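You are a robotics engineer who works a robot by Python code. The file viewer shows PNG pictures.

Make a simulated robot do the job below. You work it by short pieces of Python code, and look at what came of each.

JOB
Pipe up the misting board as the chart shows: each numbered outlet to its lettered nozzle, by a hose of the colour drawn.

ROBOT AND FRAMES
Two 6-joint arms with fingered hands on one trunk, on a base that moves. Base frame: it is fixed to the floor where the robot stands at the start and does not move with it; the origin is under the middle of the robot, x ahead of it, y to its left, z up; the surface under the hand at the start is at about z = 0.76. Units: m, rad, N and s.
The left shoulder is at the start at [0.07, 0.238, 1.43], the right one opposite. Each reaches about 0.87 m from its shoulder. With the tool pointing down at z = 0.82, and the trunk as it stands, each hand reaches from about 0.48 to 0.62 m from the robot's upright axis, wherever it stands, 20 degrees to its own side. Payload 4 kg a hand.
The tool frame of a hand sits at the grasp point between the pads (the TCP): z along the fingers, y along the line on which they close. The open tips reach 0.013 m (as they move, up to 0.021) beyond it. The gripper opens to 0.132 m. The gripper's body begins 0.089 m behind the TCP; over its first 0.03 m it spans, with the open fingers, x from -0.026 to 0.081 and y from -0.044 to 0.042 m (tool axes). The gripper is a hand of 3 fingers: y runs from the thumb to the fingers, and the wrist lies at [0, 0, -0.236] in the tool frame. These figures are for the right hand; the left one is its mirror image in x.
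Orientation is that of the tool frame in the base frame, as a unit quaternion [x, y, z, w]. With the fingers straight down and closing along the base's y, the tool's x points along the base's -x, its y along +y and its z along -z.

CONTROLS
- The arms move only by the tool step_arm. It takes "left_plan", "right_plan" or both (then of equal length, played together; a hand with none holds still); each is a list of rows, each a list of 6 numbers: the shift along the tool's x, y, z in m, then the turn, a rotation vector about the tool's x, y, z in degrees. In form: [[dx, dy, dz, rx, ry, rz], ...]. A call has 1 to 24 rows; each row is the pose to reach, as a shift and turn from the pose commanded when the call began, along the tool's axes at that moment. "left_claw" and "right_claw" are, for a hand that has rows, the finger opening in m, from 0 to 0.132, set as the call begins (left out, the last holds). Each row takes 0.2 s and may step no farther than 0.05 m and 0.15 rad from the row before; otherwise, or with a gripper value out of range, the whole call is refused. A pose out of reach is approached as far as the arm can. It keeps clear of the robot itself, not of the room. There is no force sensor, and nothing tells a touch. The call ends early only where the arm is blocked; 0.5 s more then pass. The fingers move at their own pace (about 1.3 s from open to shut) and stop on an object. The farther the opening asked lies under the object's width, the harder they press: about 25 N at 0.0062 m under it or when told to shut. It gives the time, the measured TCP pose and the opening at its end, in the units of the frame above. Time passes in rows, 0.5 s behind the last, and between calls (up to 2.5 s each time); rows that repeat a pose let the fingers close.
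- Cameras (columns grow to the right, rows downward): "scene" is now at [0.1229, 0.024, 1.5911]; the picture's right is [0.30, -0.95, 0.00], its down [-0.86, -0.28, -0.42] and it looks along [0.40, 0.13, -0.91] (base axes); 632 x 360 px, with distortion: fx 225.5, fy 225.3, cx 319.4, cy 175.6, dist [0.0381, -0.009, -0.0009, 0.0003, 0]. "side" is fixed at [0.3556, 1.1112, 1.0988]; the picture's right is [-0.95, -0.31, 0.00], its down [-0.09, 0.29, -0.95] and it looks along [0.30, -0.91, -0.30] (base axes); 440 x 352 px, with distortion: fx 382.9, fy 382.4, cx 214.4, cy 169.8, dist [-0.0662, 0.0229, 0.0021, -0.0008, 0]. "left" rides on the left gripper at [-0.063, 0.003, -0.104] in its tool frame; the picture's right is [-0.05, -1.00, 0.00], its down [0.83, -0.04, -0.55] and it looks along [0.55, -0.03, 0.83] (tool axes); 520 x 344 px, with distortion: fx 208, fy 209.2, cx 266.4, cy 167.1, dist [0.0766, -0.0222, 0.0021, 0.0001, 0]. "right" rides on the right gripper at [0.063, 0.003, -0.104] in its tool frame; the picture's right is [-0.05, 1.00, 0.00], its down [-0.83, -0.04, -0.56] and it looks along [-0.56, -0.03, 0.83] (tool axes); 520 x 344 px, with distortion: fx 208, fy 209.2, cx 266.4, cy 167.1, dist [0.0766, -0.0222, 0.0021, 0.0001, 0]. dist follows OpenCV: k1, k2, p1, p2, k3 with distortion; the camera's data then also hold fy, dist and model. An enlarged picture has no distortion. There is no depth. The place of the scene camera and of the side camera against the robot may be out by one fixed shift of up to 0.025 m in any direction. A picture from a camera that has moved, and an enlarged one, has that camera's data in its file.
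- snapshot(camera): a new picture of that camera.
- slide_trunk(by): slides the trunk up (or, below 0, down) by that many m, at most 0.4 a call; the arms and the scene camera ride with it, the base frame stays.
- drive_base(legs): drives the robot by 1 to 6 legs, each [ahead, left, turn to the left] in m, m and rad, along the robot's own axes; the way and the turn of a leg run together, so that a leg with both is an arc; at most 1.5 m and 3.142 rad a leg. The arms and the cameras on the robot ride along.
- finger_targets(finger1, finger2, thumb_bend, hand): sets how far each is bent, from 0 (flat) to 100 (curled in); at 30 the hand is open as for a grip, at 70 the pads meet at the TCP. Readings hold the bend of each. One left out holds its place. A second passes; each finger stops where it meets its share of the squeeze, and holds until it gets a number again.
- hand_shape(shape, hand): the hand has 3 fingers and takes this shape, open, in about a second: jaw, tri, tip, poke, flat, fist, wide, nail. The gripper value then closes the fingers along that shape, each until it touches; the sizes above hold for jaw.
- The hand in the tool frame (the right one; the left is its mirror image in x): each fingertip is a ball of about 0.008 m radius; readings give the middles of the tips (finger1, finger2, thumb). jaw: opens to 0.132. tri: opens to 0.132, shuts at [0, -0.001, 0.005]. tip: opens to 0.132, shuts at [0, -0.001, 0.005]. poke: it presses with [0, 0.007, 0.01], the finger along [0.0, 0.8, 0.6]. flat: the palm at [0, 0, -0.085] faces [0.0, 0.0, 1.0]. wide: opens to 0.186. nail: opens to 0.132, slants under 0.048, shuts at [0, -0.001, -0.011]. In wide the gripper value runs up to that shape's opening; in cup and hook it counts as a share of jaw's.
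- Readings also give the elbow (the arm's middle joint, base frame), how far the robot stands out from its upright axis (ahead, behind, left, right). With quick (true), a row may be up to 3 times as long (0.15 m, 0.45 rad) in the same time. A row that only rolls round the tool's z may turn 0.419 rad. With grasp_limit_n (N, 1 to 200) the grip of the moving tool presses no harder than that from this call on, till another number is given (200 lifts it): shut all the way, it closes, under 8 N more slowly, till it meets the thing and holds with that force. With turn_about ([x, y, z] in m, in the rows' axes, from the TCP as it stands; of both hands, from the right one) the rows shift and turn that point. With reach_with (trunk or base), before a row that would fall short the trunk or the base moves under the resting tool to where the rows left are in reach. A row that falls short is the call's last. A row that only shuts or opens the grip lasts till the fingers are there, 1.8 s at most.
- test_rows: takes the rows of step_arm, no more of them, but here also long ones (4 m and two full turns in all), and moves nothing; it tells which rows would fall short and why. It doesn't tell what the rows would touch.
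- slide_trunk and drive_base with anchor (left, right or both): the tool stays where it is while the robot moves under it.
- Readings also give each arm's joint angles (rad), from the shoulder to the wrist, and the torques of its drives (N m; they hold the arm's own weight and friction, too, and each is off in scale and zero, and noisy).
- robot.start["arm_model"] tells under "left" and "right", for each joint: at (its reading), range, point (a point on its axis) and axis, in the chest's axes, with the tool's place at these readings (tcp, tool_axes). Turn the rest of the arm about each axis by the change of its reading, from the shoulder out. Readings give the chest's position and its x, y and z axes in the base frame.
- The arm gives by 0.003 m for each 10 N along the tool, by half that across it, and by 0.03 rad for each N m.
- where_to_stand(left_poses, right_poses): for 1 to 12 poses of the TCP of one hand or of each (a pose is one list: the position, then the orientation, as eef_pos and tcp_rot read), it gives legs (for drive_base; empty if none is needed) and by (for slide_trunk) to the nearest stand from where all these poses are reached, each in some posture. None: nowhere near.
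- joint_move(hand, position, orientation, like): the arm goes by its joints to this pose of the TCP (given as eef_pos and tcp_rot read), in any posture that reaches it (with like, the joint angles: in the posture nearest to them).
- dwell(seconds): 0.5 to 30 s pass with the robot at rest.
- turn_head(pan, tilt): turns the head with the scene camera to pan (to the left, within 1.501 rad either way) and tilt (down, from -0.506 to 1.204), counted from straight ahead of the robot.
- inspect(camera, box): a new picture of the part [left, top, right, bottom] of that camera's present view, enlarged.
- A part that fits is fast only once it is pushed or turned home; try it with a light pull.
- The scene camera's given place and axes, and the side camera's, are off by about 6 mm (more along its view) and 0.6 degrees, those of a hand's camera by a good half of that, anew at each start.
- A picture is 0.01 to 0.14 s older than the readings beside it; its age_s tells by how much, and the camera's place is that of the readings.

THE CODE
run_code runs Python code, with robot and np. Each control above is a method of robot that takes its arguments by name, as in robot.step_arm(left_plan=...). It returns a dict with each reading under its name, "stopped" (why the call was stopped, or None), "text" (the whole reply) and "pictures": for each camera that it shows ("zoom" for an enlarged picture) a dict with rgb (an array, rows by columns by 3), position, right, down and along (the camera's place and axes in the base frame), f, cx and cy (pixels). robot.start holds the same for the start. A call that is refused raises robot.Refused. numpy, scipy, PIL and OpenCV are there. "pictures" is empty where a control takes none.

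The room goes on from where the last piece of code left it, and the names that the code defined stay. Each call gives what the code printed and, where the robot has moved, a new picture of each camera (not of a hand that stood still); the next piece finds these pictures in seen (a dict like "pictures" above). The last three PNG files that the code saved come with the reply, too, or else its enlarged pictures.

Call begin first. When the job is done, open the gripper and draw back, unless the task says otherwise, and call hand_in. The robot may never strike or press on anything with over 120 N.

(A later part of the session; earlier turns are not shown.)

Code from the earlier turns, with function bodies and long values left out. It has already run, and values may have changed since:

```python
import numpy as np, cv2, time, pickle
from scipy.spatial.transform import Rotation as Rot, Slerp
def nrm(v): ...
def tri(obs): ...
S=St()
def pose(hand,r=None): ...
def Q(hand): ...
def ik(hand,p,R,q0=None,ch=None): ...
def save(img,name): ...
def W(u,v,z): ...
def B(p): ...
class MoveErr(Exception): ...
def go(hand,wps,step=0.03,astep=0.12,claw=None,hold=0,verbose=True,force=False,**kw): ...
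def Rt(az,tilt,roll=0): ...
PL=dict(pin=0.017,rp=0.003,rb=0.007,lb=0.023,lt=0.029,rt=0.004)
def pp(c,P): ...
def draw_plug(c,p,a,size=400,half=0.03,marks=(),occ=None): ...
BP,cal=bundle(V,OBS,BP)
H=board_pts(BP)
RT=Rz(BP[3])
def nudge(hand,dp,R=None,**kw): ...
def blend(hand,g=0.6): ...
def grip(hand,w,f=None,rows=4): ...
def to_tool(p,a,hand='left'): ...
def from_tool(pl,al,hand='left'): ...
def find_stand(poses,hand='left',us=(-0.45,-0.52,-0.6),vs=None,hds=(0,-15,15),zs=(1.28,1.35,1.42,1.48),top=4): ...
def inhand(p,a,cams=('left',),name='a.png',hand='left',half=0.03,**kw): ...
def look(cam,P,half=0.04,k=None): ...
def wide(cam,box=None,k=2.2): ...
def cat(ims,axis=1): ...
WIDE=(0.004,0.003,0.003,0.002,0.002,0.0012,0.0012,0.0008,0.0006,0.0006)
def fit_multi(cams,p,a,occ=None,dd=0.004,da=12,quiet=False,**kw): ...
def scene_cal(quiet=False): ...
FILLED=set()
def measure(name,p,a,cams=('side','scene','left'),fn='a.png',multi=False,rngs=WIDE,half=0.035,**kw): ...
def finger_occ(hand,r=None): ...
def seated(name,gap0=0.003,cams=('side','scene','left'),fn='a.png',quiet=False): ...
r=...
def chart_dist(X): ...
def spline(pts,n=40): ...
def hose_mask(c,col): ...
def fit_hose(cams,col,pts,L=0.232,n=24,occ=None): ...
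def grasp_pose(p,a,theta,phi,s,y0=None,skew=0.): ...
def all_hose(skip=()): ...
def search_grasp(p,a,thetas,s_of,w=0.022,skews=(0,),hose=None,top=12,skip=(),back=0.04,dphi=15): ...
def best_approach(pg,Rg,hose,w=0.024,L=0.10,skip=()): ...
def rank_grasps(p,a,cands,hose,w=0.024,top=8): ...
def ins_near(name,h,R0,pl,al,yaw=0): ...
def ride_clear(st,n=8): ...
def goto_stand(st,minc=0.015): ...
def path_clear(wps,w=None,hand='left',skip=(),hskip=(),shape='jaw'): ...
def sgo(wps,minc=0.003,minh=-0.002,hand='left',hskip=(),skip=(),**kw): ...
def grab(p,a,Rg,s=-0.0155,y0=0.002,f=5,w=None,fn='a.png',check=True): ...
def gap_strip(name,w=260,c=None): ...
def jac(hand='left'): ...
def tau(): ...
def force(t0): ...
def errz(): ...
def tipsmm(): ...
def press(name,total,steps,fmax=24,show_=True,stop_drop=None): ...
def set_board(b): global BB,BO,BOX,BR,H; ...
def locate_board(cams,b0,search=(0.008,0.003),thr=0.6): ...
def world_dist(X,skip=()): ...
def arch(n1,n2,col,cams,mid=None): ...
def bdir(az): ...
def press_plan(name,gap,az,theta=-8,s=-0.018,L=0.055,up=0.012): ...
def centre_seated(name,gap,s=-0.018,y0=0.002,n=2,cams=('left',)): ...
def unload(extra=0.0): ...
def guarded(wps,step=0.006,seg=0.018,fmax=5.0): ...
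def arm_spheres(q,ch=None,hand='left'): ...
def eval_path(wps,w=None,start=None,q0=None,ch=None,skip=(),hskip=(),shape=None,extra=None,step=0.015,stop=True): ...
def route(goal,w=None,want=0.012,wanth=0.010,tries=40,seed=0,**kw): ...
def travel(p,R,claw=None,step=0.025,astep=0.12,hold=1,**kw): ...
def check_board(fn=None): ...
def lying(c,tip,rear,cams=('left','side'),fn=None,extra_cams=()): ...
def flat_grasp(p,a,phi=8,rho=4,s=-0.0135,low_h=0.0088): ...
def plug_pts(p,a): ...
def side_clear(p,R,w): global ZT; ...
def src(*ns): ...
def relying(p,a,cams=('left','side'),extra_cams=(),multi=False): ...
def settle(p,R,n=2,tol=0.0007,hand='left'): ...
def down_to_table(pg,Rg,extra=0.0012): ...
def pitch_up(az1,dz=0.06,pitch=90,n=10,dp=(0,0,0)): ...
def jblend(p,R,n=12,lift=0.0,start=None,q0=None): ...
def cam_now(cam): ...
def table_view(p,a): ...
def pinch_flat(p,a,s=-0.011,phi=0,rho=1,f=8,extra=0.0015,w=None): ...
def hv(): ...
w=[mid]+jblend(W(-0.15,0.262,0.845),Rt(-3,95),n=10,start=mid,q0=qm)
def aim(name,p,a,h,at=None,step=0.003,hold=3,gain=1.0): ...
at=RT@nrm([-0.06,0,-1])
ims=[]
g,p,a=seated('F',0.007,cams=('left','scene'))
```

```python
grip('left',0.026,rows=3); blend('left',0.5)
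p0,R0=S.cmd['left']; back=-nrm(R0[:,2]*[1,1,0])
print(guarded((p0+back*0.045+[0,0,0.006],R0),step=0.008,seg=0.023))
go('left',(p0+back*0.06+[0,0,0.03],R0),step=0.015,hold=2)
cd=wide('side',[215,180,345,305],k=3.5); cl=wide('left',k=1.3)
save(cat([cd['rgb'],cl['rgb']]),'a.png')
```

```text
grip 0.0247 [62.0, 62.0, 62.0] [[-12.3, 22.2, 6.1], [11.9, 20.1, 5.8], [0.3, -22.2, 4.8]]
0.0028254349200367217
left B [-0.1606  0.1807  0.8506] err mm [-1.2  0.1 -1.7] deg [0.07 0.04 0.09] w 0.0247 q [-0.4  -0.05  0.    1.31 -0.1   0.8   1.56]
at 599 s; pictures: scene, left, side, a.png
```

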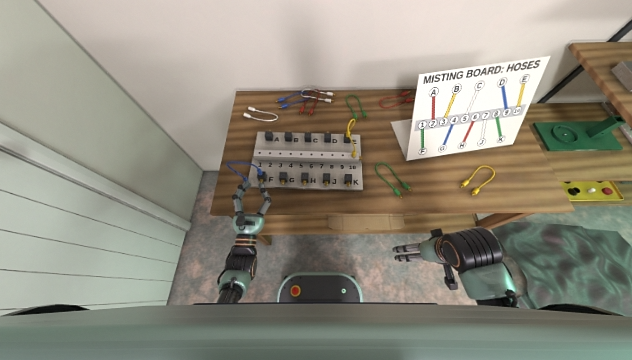

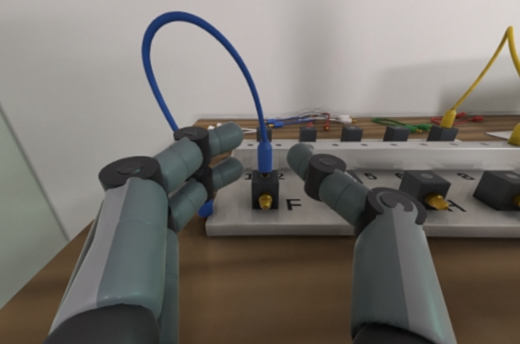

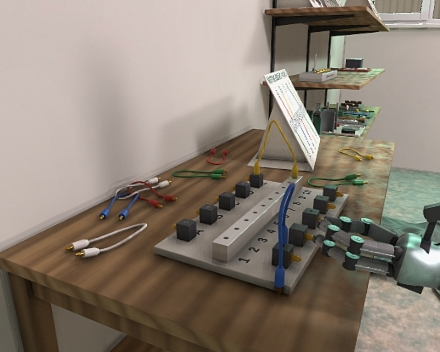

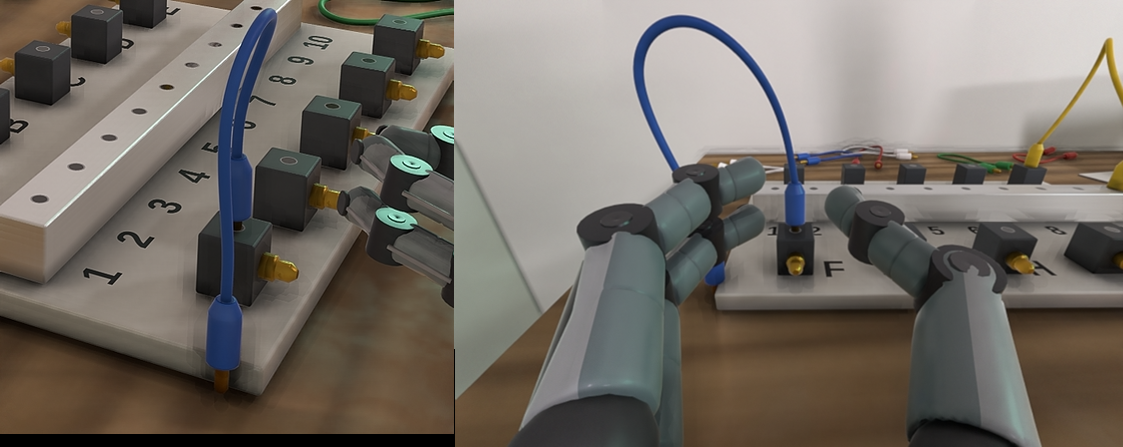

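```python
cs_=wide('scene',[215,140,300,200],k=5)
A=H['F']+[0,0,0.034]; Z=W(-0.10,0.245,0.802)
HOSES['cur']=fit_hose([cd,cl,cs_],'blue',[A,A+RT@np.array([0,0.012,0.04]),W(-0.095,0.245,0.915),W(-0.097,0.272,0.87),Z],occ=finger_occ('left'))
def draw_pts(c,X,col=(255,0,255)):
    im=c['rgb'].copy()
    for q in pp(c,X): cv2.circle(im,(int(q[0]),int(q[1])),2,col,-1)
    return im
save(cat([draw_pts(c,HOSES['cur']) for c in (cd,cl,cs_)]),'a.png'); print(np.round(B(HOSES['cur'][::6]),3))
pg,Rg,ap=press_plan('F',0.0062,-90,theta=-8)
print(B(pg),clearance(pg,Rg,0.026),hose_clear(pg,Rg,HOSES['cur'][6:],0.026))
pD,RD,apD=press_plan('D',0.0,-20,theta=-8)
st=find_stand([ap[0],(pg,Rg)],us=(-0.5,-0.55,-0.6),vs=(-0.1,-0.15,-0.2),hds=(0,),zs=(1.34,1.40))
stD=find_stand([apD[0],(pD,RD)],us=(-0.47,-0.52),vs=(-0.28,-0.34,-0.4),hds=(0,),zs=(1.34,1.40))
```

```text
[[-0.095  0.176  0.84 ]
 [-0.097  0.182  0.871]
 [-0.107  0.194  0.9  ]
 [-0.114  0.216  0.921]
 [-0.114  0.246  0.916]
 [-0.111  0.254  0.887]
 [-0.11   0.246  0.856]
 [-0.109  0.237  0.825]]
[-0.0971  0.1757  0.8348] (np.float64(0.013554241070648565), 14) 0.02331560066657557
1.2 0.79 (-0.6, -0.2, 0.0, 1.4) [ 0.28  0.24  0.    1.24  0.09 -1.52 -0.12]
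1.47 1.16 (-0.6, -0.15, 0.0, 1.4) [ 0.27  0.13  0.    1.29 -0.01 -1.55 -0.08]
1.67 1.17 (-0.55, -0.2, 0.0, 1.4) [ 0.11  0.28  0.    1.46  0.14 -1.56 -0.08]
2.09 1.69 (-0.55, -0.15, 0.0, 1.4) [ 0.1   0.15  0.    1.5   0.01 -1.59 -0.06]
0.92 0.0 (-0.52, -0.4, 0.0, 1.34) [ 0.76  0.15  0.    0.67  0.04 -1.56  1.06]
1.01 0.22 (-0.52, -0.34, 0.0, 1.34) [ 0.73  0.05  0.    0.74 -0.02 -1.6   1.14]
1.06 0.0 (-0.47, -0.4, 0.0, 1.4) [ 0.56  0.16  0.    0.82  0.07 -1.51  1.07]
1.15 0.21 (-0.47, -0.34, 0.0, 1.4) [ 0.54  0.05  0.    0.87 -0.01 -1.54  1.15]
at 599 s; pictures: a.png
```

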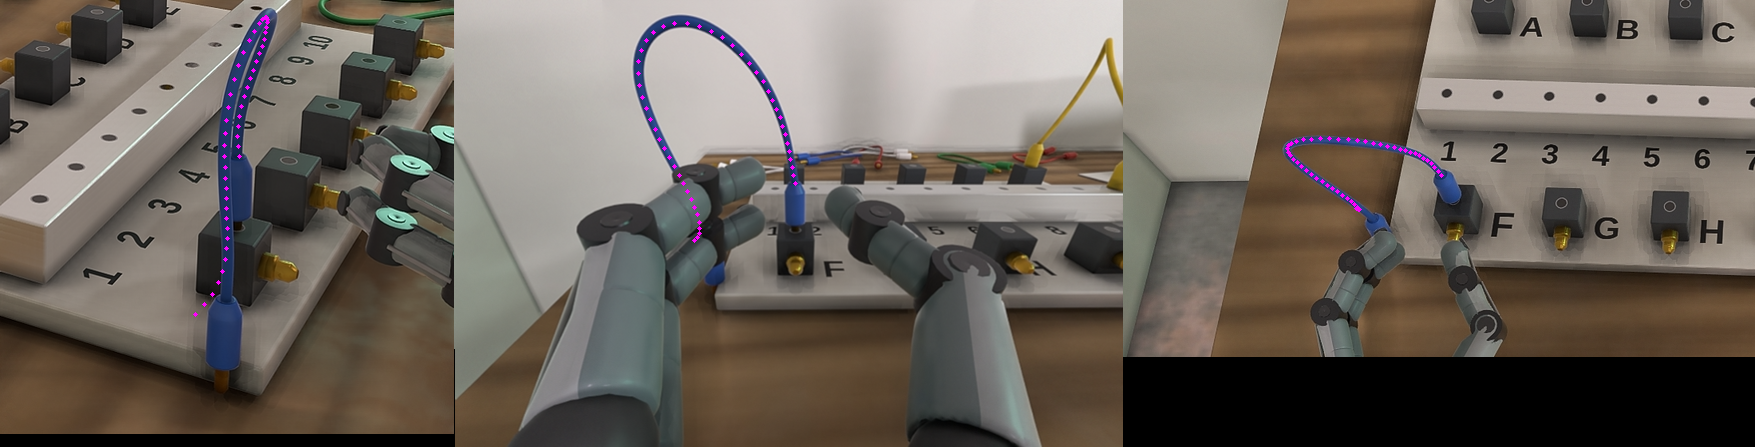

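```python
st=find_stand([ap[0],(pg,Rg),apD[0],(pD,RD)],us=(-0.48,-0.52),vs=(-0.3,-0.35),hds=(0,),zs=(1.34,1.38))
mid=(W(-0.20,0.19,0.93),S.cmd['left'][1]); qm=ik('left',*mid,Q('left'),None)[0]
w=[mid]+jblend(W(-0.17,0.2,0.99),Rt(-10,10),n=12,start=mid,q0=qm)
r=eval_path(w); print(r)
if r['c']>0.01 and r['hc']>0.01 and r['qc']<50:
    go('left',w,step=0.03,astep=0.14,hold=1)
    print(ride_clear(st)); goto_stand(st)
```

```text
0.93 0.11 (-0.52, -0.35, 0.0, 1.34) [ 0.73  0.07  0.    0.74 -0.01 -1.6   1.13]
1.03 0.19 (-0.52, -0.35, 0.0, 1.38) [ 0.83  0.06  0.    0.44 -0.02 -1.39  1.13]
1.17 0.25 (-0.48, -0.35, 0.0, 1.38) [ 0.57  0.07  0.    0.89  0.   -1.59  1.13]
1.36 0.62 (-0.52, -0.3, 0.0, 1.38) [ 0.81 -0.02  0.    0.46 -0.06 -1.41  1.2 ]
Traceback (most recent call last):
  File "code132", line 3, in <module>
    w=[mid]+jblend(W(-0.17,0.2,0.99),Rt(-10,10),n=12,start=mid,q0=qm)
            ~~~~~~^^^^^^^^^^^^^^^^^^^^^^^^^^^^^^^^^^^^^^^^^^^^^^^^^^^
  File "code115", line 3, in jblend
    w=jpath('left',p,R,n=n,start=start,q0=q0,straight=False)
MoveErr: goal unreachable 0.0241 [ 0.027  -0.0786  0.      2.2533 -0.0676 -2.0071  1.3612]
at 599 s; pictures: none, as the robot has not moved
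```

```python
st=(-0.51,-0.36,0,1.34)
w=[mid]+jblend(W(-0.16,0.2,0.975),Rt(-5,30),n=10,start=mid,q0=qm)
r=eval_path(w); print(r)
if r['c']>0.01 and r['hc']>0.01 and r['qc']<50:
    go('left',w,step=0.03,astep=0.14,hold=1)
    print(ride_clear(st)); goto_stand(st)
    travel(*ap[0],claw=0.028)
    print(eval_path(ap[1:]+[(pg,Rg)]))
```

```text
{'c': np.float64(0.054715385388189444), 'hc': np.float64(-0.008904538800699288), 'qc': np.float64(0.9873210083044088), 'q': array([-0.1614, -0.0265,  0.    ,  2.3543,  0.0205, -1.6722,  1.4878]), 'n': 24}
at 599 s; pictures: none, as the robot has not moved
```

```python
mid=(W(-0.21,0.19,0.98),S.cmd['left'][1]); qm=ik('left',*mid,Q('left'),None)[0]
w=[mid]+jblend(W(-0.16,0.2,0.985),Rt(-5,35),n=10,start=mid,q0=qm)
r=eval_path(w); print(r)
if r['c']>0.01 and r['hc']>0.01 and r['qc']<50:
    go('left',w,step=0.03,astep=0.14,hold=1)
    print(ride_clear(st)); goto_stand(st)
    travel(*ap[0],claw=0.028)
    print(eval_path(ap[1:]+[(pg,Rg)]))
```

```text
{'c': np.float64(0.05367346936733877), 'hc': np.float64(0.014177965980609537), 'qc': np.float64(1.2251988945987031), 'q': array([-0.2207, -0.0165,  0.    ,  2.403 ,  0.0356, -1.5745,  1.4942]), 'n': 26}
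left B [-0.162   0.1995  0.9838] err mm [-2.  -0.5 -1.2] deg [ 0.07  0.07 -0.06] w 0.0247 q [-0.24 -0.04  0.    2.42  0.02 -1.57  1.48]
[np.float64(0.05946159528401565), np.float64(0.05949078722193417)]
base B [-0.5105 -0.3604] hd -0.43
route try 0 clear 142.3 hoses 80.2 qc 0.00 [-0.01  0.99  0.    1.87  0.87 -1.75  0.19]
left B [-0.0994  0.1202  0.9638] err mm [ 0.2 -0.6 -1. ] deg [-0.25 -0.16  0.14] w 0.0264 q [-0.02  1.    0.    1.89  0.88 -1.75  0.2 ]
{'c': np.float64(0.013636192395651944), 'hc': np.float64(0.008320422440772546), 'qc': 0, 'q': array([-0.0002,  0.7742,  0.    ,  1.4766,  0.6374, -1.4898, -0.0959]), 'n': 13}
at 611 s; pictures: scene, right, left, side
```

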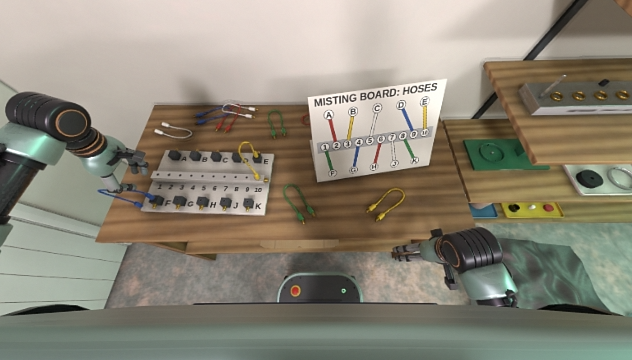

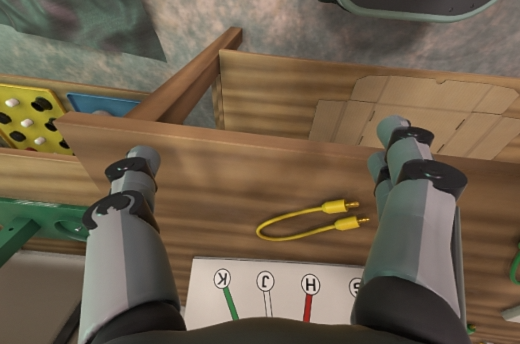

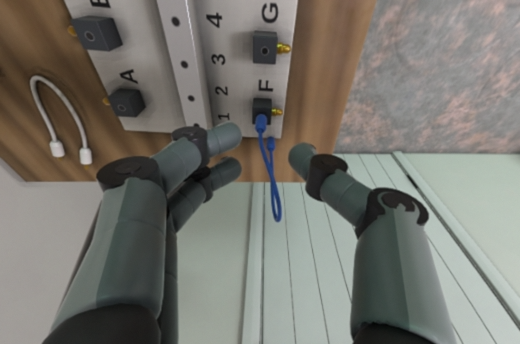

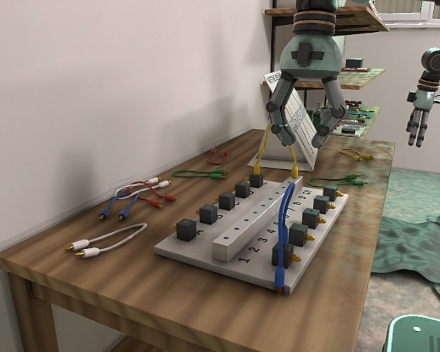

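```python
go('left',ap[1:]+[(pg,Rg)],step=0.015,hold=3)
im=centre_seated('F',0.0062)
grip('left',0,f=8,rows=7)
scene_cal(quiet=True)
g,p,a=seated('F',0.006,cams=('side','left','scene'),fn=None)
S.pl,S.al=to_tool(p,a); print(np.round(S.pl*1000,1),S.al)
save(cat([im]+[draw_plug(c_,p,a,400,occ=finger_occ('left')) for c_ in S.fc]),'a.png')
```

```text
left B [-0.0986  0.1763  0.835 ] err mm [-1.6  0.7  0.2] deg [-0.34 -0.08  0.14] w 0.0264 q [-0.01  0.78  0.    1.48  0.65 -1.48 -0.09]
  off [0.7 1.7 0.2] [(47, 51)]
  off [ 0.4 -0.6  0.9] [(41, 51)]
grip 0.0041 [69.0, 70.0, 68.0] [[-11.7, 9.2, 5.6], [12.7, 7.7, 5.3], [0.0, -11.4, 4.1]]
F gap mm 6.65 axis [-0.016 -0.049 -0.999] xy [0.7 0.2] [(18, 33), (7, 27), (23, 32)]
[-4.7  1.3 22.1] [-0.1829 -0.0159  0.983 ]
at 618 s; pictures: scene, left, side, a.png
```

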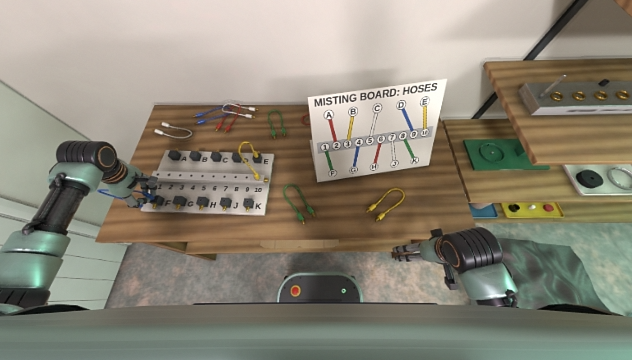

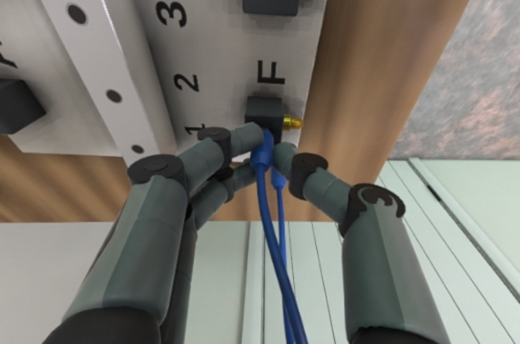

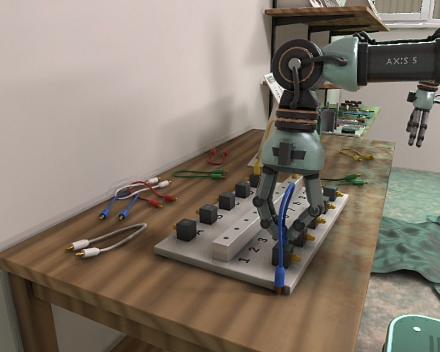

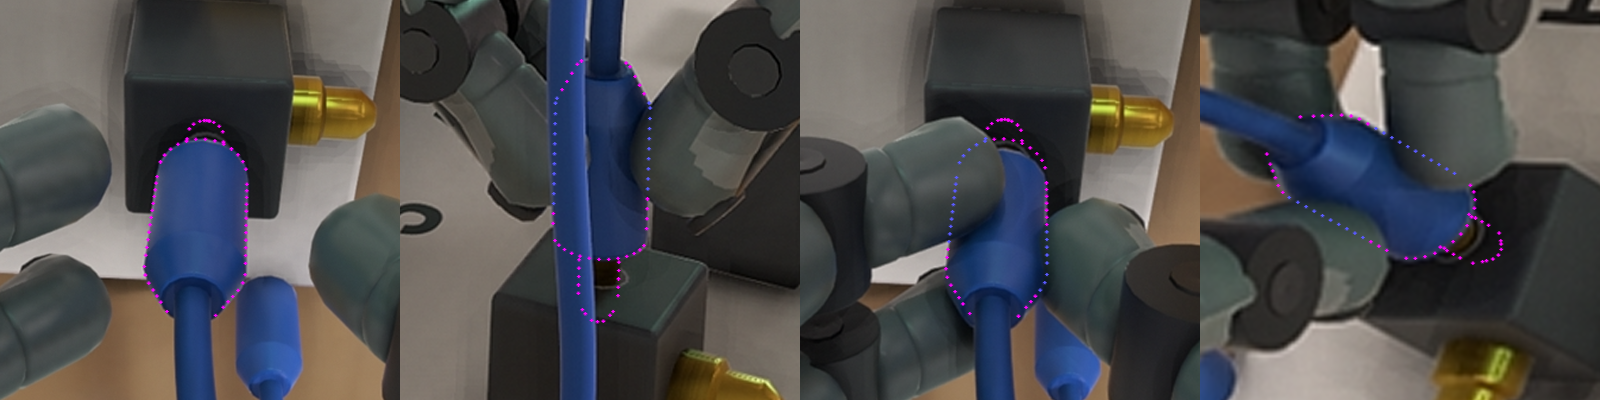

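```python
blend('left',0.8); t0=tau()
for k in range(3):
    nudge('left',[0,0,0.004],step=0.002,hold=1,verbose=False); print(round(errz()*1000,1),np.round(force(t0),1),tipsmm())
nudge('left',[0,0,0.06],step=0.012,hold=2)
HOSES.pop('cur',None)
p,a=from_tool(S.pl,S.al); p,a=inhand(p,a,cams=('side','left','scene'),name='a.png',rngs=WIDE)
def carry_pose(name,h,az):
    """tool pose with the held plug upright, its pin tip h over the hole, the hand camera on the side az"""
    R0=Rt(az+BB[3]-BP[3],-8); return ins_near(name,h,R0,S.pl,S.al)
pc_,Rc_=carry_pose('D',0.07,-20); print(B(pc_))
r=eval_path([(pc_,Rc_)],w=0.006); print(r)
r2=eval_path([carry_pose('D',-0.014,-20)],w=0.006,start=(pc_,Rc_),q0=r['q']); print(r2)
```

```text
-1.6 [-1.8 -0.3  1.1] [[-12.3, 8.9, 5.0], [12.7, 7.7, 5.3], [-0.4, -11.8, 3.6]]
-1.3 [-1.6  0.1  0.4] [[-12.3, 8.9, 5.0], [12.7, 7.7, 5.3], [-0.4, -11.8, 3.6]]
-0.2 [-1.1 -0.3 -0.2] [[-12.3, 8.9, 5.0], [12.7, 7.7, 5.3], [-0.4, -11.8, 3.6]]
left B [-0.0959  0.1765  0.9061] err mm [-0.4 -1.3 -1.1] deg [-0.07 -0.02  0.03] w 0.0039 q [-0.03  0.96  0.    1.65  0.82 -1.58  0.02]
plug B [-0.0947  0.1756  0.8851] axis [-0.058 -0.052 -0.997] inl [(47, 52), (24, 40), (42, 47)] shift [[-0.2, -0.0], [-0.1, -0.1]]
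tool p [-3.7  1.2 20.7] a [-0.1871 -0.0579  0.9806] theta 11.3 z at x=0: 1.5
tips s [-14.2 -18.5 -16.6] r [13.3 14.3 14. ]
[ 0.0696 -0.062   0.911 ]
{'c': np.float64(0.0840304970657544), 'hc': np.float64(0.027337749005687126), 'qc': 0, 'q': array([ 0.7074,  0.064 ,  0.    ,  1.0388, -0.0868, -1.8941,  1.1188]), 'n': 20}
{'c': np.float64(0.004878762318699), 'hc': np.float64(0.01862656507646441), 'qc': 0, 'q': array([ 0.7317,  0.0562,  0.    ,  0.7303, -0.0885, -1.6113,  1.1479]), 'n': 6}
at 623 s; pictures: scene, left, side, a.png
```

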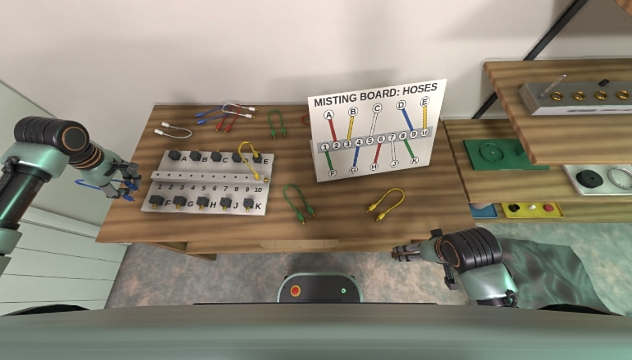

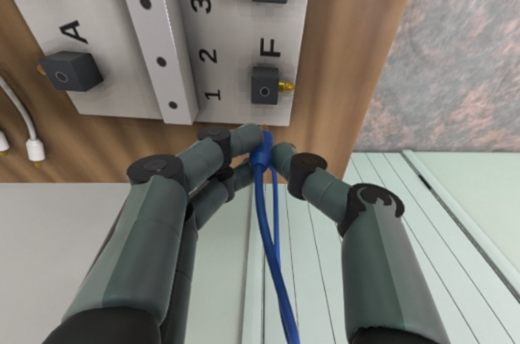

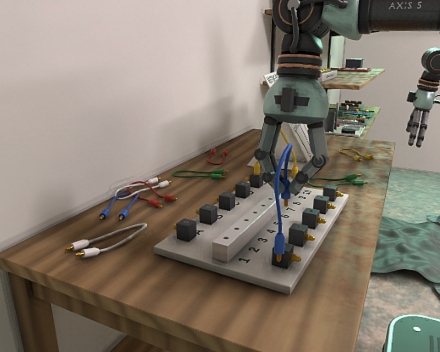

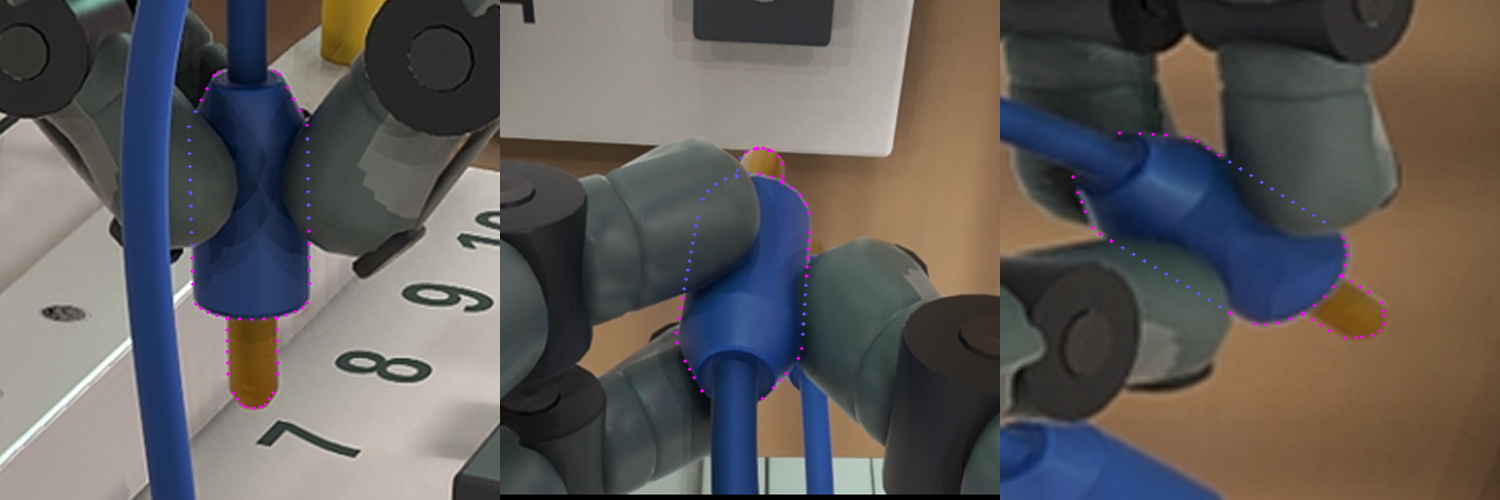

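```python
go('left',(pc_,Rc_),step=0.02,astep=0.09,hold=6)
i0=wide('side',[170,120,330,240],k=2.7)['rgb']
go('left',carry_pose('D',0.012,-20),step=0.008,hold=4)
p,a=from_tool(S.pl,S.al); p,a,e=measure('D',p,a,cams=('side','left','scene'))
save(cat([i0,wide('side',[170,120,330,240],k=2.7)['rgb']]),'b.png')
```

```text
left B [ 0.0683 -0.0631  0.9112] err mm [-1.3 -1.1  0.2] deg [ 0.13  0.11 -0.21] w 0.0034 q [ 0.69  0.06  0.    1.07 -0.09 -1.91  1.12]
left B [ 0.0697 -0.0646  0.852 ] err mm [ 0.1 -2.6 -1. ] deg [ 0.13  0.11 -0.21] w 0.0042 q [ 0.7   0.06  0.    0.87 -0.09 -1.72  1.14]
plug B [ 0.0693 -0.0608  0.8306] axis [-0.045  0.024 -0.999] inl [(36, 43), (24, 37), (32, 43)] shift [[0.1, 0.0], [-0.1, 0.0]]
tip-hole mm [-1.63 -0.78 10.45] tilt 2.9 holes [3, 1, 5]
at 630 s; pictures: scene, left, side, a.png, b.png
```

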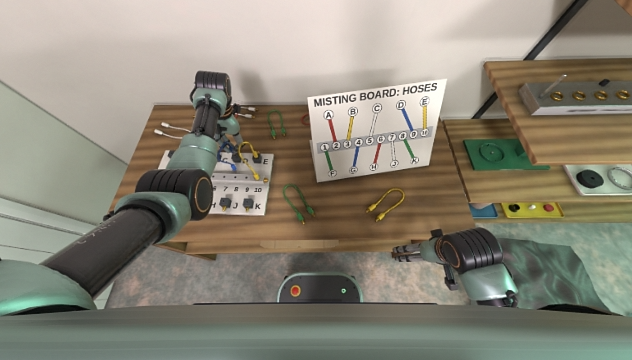

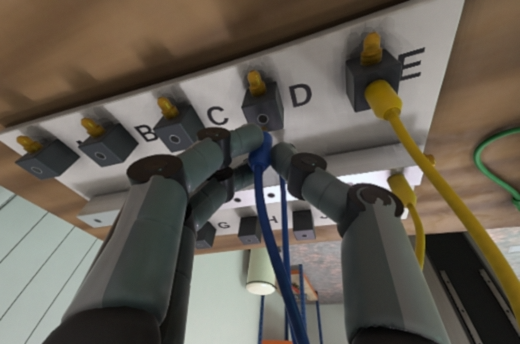

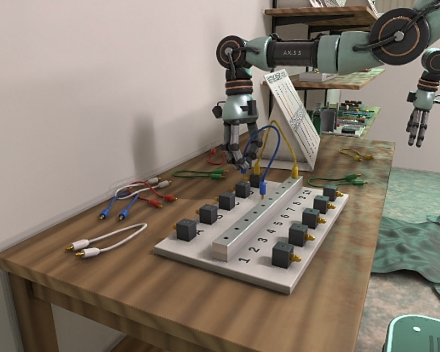

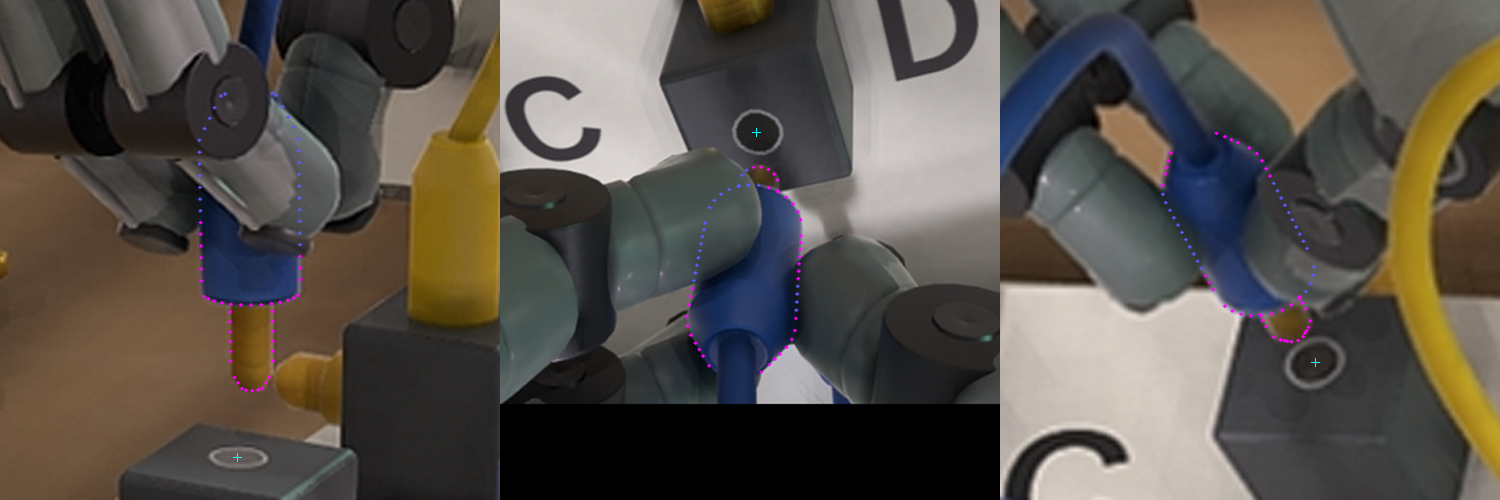

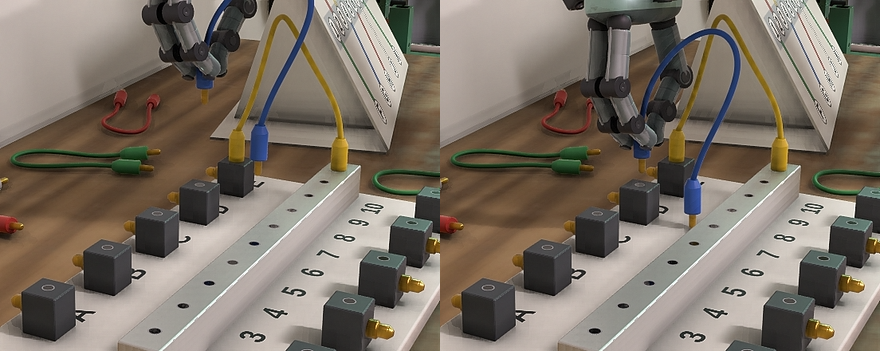

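```python
DN=np.array([0,0,-1.])
def enter(name,p,a,cams=('side','left','scene'),tol=0.0009,tries=3,depth=0.006,h=0.002,gain=0.9):
    ims=[]
    for i in range(tries):
        p,a=aim(name,p,a,h,DN if i==0 or a[2]>-0.998 else None,gain=1 if i==0 else gain)
        p,a,e=measure(name,p,a,cams=cams,fn=None)
        if np.linalg.norm(e[:2])<tol: break
    ims=[draw_plug(c_,p,a,330,occ=finger_occ('left'),marks=[H[name]]) for c_ in S.fc]
    if np.linalg.norm(e[:2])>0.0018: save(cat(ims),'a.png'); raise MoveErr('not aligned')
    S.pl,S.al=to_tool(p,a); z0=errz()
    nudge('left',np.r_[-e[:2]*0.6,-e[2]-depth],step=0.002,hold=3,verbose=False)
    print('lag change',round((errz()-z0)*1000,1),tipsmm())
    g,p,a=seated(name,PL['pin']-depth,cams=cams,fn=None); pl,al=to_tool(p,a); print('slip in hand mm',np.round((pl-S.pl)*1000,1))
    save(cat([cat(ims),cat([draw_plug(c_,p,a,330,occ=finger_occ('left'),marks=[H[name]]) for c_ in S.fc])],0),'a.png')
    return g,p,a
g,p,a=enter('D',p,a)
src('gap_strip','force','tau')
```

```text
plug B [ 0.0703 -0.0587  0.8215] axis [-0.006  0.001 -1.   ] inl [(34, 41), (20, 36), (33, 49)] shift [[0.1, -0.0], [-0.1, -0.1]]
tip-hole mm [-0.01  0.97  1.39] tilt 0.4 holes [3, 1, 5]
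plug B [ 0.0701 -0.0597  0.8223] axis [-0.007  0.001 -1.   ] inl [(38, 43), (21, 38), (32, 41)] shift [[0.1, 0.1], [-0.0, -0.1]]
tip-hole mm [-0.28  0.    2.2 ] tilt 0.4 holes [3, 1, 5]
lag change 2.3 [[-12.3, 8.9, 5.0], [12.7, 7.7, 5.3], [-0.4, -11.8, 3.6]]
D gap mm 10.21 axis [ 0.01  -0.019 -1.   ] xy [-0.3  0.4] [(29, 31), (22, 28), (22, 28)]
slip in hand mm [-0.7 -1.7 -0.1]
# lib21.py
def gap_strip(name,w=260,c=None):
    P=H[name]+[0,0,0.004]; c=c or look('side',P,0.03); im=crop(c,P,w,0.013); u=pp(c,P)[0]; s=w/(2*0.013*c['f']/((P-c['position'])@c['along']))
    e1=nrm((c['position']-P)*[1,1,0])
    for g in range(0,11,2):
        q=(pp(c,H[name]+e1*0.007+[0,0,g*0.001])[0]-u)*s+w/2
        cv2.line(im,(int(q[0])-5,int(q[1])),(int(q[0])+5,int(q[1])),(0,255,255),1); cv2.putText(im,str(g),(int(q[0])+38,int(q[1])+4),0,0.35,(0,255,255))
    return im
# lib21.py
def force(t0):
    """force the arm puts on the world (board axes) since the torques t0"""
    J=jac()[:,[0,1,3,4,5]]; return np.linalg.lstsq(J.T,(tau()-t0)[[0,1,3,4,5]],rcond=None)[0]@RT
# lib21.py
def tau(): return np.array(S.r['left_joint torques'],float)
at 634 s; pictures: scene, left, side, a.png
```

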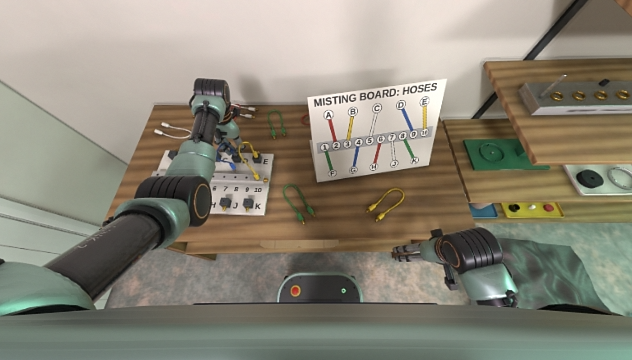

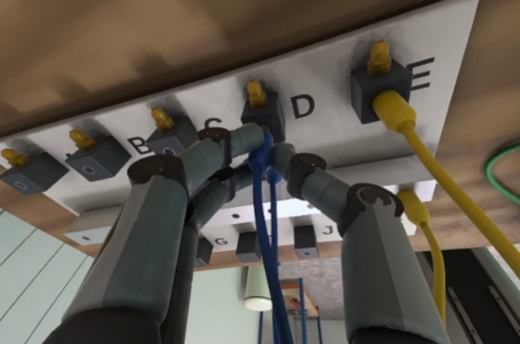

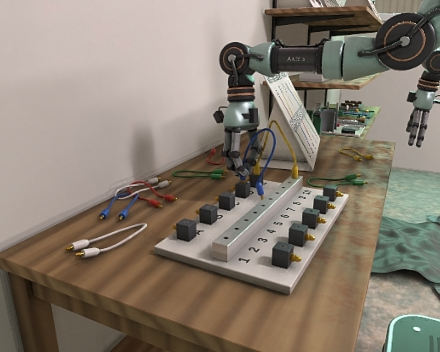

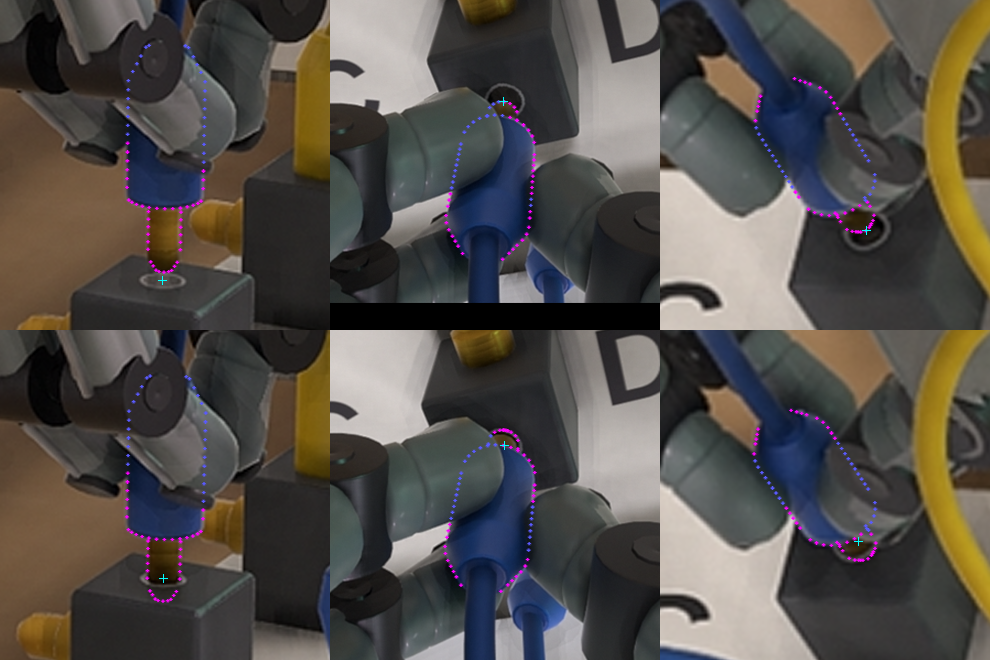

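```python
nudge('left',[0,0,-0.004],step=0.002,hold=2,verbose=False)
grip('left',0,f=14,rows=4)
ims=press('D',0.015,5,fmax=22)
save(cat(ims),'b.png')
g,p,a=seated('D',0.001,cams=('side','left','scene'),fn=None); print('lag',errz(),np.round(to_tool(p,a)[0]*1000,1))
```

```text
grip 0.0019 [70.0, 70.0, 69.0] [[-12.3, 8.9, 5.0], [12.5, 6.8, 5.3], [0.2, -10.1, 3.6]]
  down 2.4 mm  F [ 0.2  0.  -3.2] [[-12.3, 8.9, 5.0], [12.5, 6.8, 5.3], [0.2, -10.1, 3.6]]
  down 4.1 mm  F [ 1.8  0.3 -6. ] [[-12.3, 7.7, 4.5], [12.5, 6.8, 5.3], [0.2, -10.1, 3.6]]
  down 4.4 mm  F [ 2.   0.4 -9.3] [[-12.3, 7.7, 4.5], [12.0, 5.5, 4.2], [0.8, -10.4, 3.4]]
  down 7.5 mm  F [ 1.1  0.6 -6.9] [[-12.3, 7.7, 4.5], [12.0, 6.5, 3.8], [0.8, -10.4, 3.4]]
  down 8.0 mm  F [  2.2   0.1 -12.1] [[-12.3, 7.7, 4.5], [12.0, 6.5, 3.8], [0.8, -10.4, 3.4]]
D gap mm 0.52 axis [-0.018 -0.    -1.   ] xy [ 0.4 -0.3] [(6, 7), (6, 21), (13, 14)]
lag 0.007801337166244426 [-2.3  1.7 19.3]
at 642 s; pictures: scene, left, side, b.png
```

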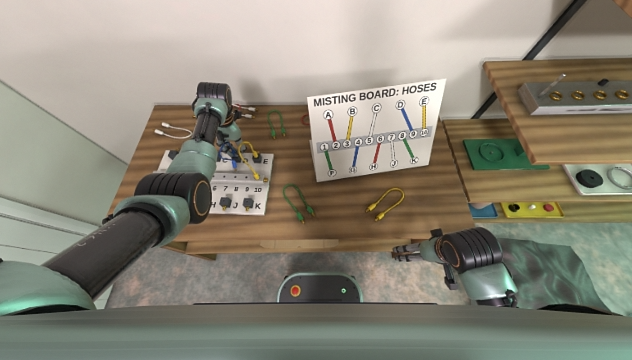

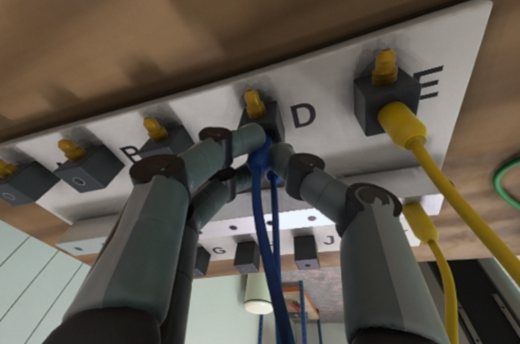

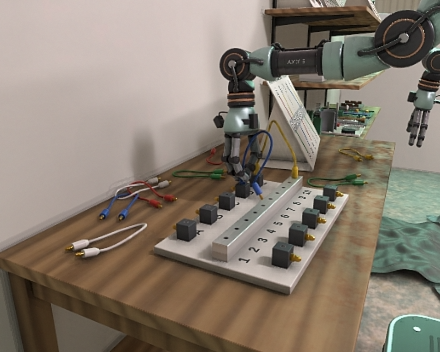

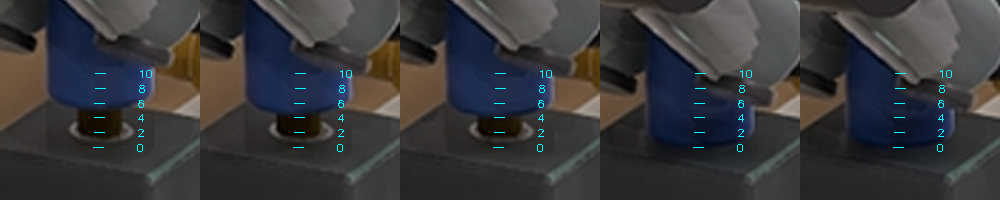

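```python
def leave(name,az,w=0.034,L=0.05,up=0.09,do=True):
    unload(); grip('left',w,rows=5); blend('left',0.5); FILLED.add(name)
    p0,R0=S.cmd['left']; d=bdir(az)
    wps=[(p0+d*0.012+[0,0,0.008],R0),(p0+d*L+[0,0,0.025],R0)]; w2=(p0+d*L+[0,0,up],R0)
    r=eval_path(wps+[w2],skip=(name,)); print('leave clear %.1f hoses %.1f qc %.1f'%(r['c']*1000,r['hc']*1000,r['qc']))
    if do and r['qc']<50 and r['c']>0.001:
        print('lag',guarded(wps,step=0.008,seg=0.018)); print('lag',guarded(w2,step=0.012,seg=0.035))
    return wps+[w2]
_=leave('D',-20)
cd=wide('side',[170,110,330,235],k=3.2); cl=wide('left',k=1.3); cs_=look('scene',H['D']*0.5+H['8']*0.5+[0,0,0.04],0.1)
save(cat([cd['rgb'],cl['rgb'],cs_['rgb']]),'a.png')
```

```text
grip 0.035 [59.0, 60.0, 59.0] [[-11.7, 25.7, 5.6], [11.4, 25.6, 4.9], [-0.1, -25.7, 3.2]]
leave clear 18.3 hoses 14.2 qc 0.0
lag 0.0027762168391415997
lag 0.004365775990588548
at 650 s; pictures: scene, left, side, a.png
```

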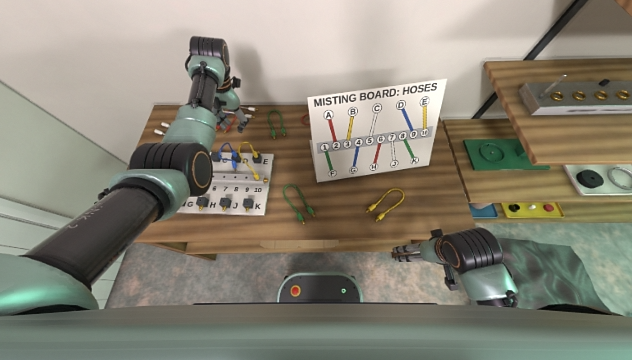

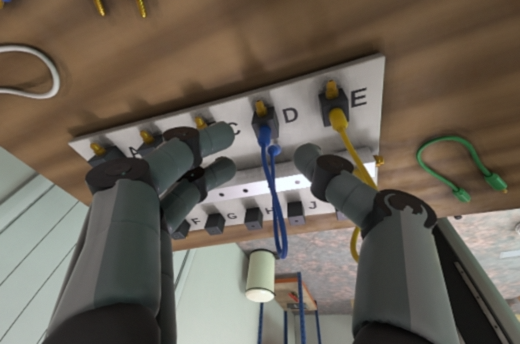

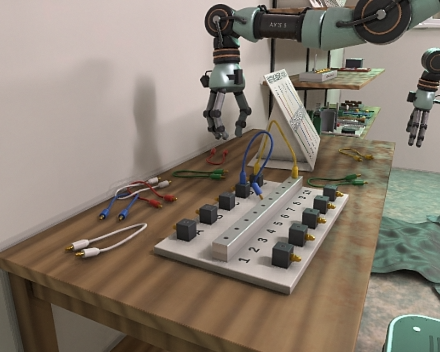

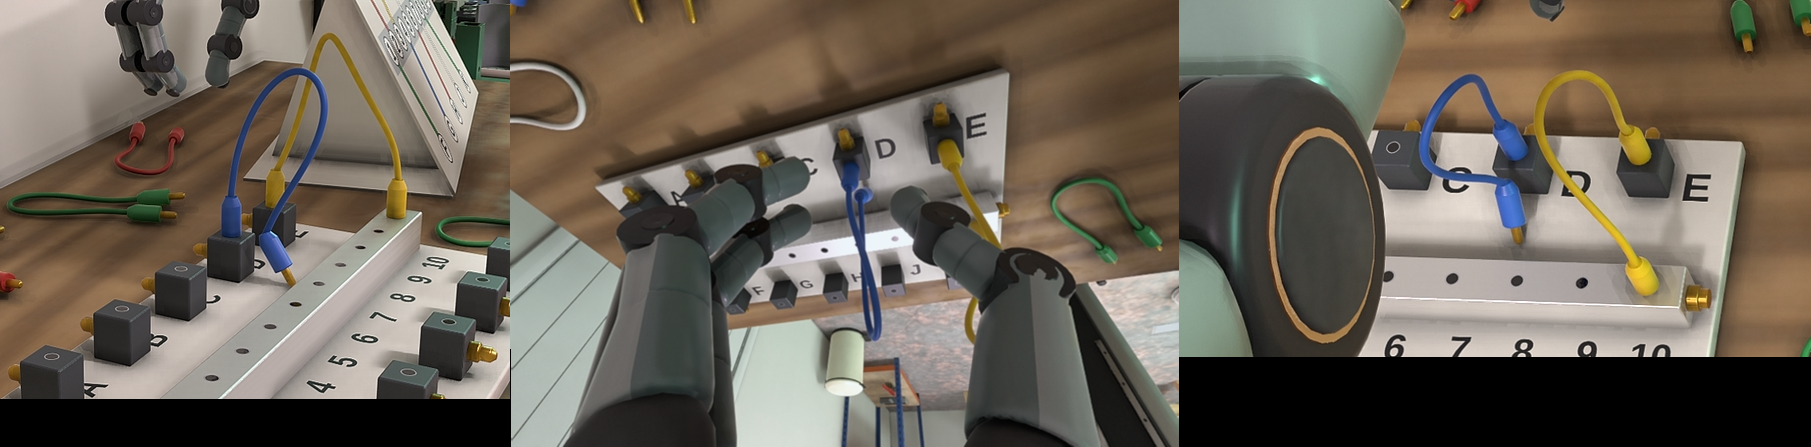

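```python
def init2(views):
    """views: (camera, tip px, rear px); first guess of a plug from two or more views"""
    t=tri([(c,a_) for c,a_,b_ in views]); r=tri([(c,b_) for c,a_,b_ in views])
    t=t[0] if isinstance(t,tuple) else t; r=r[0] if isinstance(r,tuple) else r
    a=nrm(t-r); return (t+r)/2+a*(PL['lt']-PL['pin'])/2,a
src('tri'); print(PL)
p2,a2=init2([(cd,(295,288),(268,234)),(cs_,(1520-1179,244),(1508-1179,185))]); print(B(p2),a2@RT)
oc=finger_occ('left'); cs=[look(k,p2,0.03) for k in('side','scene','left')]
p2,a2=fit_multi(cs,p2,a2,occ=oc,dd=0.002,da=8,shift=0.0008); im=cat([draw_plug(c_,p2,a2,330,occ=oc) for c_ in S.fc])
A=H['D']+[0,0,0.028]; Z=p2-a2*0.028
HOSES['cur']=fit_hose([cd,cl,cs_],'blue',[A,A+RT@np.array([-0.005,0.002,0.04]),W(0.03,-0.04,0.915),W(0.015,-0.04,0.87),Z],occ=oc)
print(np.round(B(HOSES['cur'][::5]),3))
save(cat([im,cat([draw_pts(c,HOSES['cur']) for c in (cd,cs_)])],0),'a.png')
```

```text
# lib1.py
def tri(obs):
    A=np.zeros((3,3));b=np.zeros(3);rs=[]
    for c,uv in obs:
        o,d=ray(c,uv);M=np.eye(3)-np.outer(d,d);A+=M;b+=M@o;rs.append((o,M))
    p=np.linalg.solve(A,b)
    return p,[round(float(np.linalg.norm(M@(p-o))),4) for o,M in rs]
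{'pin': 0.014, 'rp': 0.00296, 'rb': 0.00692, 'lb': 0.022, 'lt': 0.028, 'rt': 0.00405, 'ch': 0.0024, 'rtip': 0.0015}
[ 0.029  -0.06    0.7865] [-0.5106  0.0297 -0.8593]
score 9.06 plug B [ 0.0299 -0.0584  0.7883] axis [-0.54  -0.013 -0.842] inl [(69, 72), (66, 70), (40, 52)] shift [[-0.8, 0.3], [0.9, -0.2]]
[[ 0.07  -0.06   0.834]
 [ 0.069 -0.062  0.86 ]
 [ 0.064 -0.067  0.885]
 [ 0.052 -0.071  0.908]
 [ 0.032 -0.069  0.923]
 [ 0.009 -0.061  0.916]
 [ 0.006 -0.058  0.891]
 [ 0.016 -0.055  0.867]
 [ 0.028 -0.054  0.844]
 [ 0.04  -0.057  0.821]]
at 650 s; pictures: a.png
```

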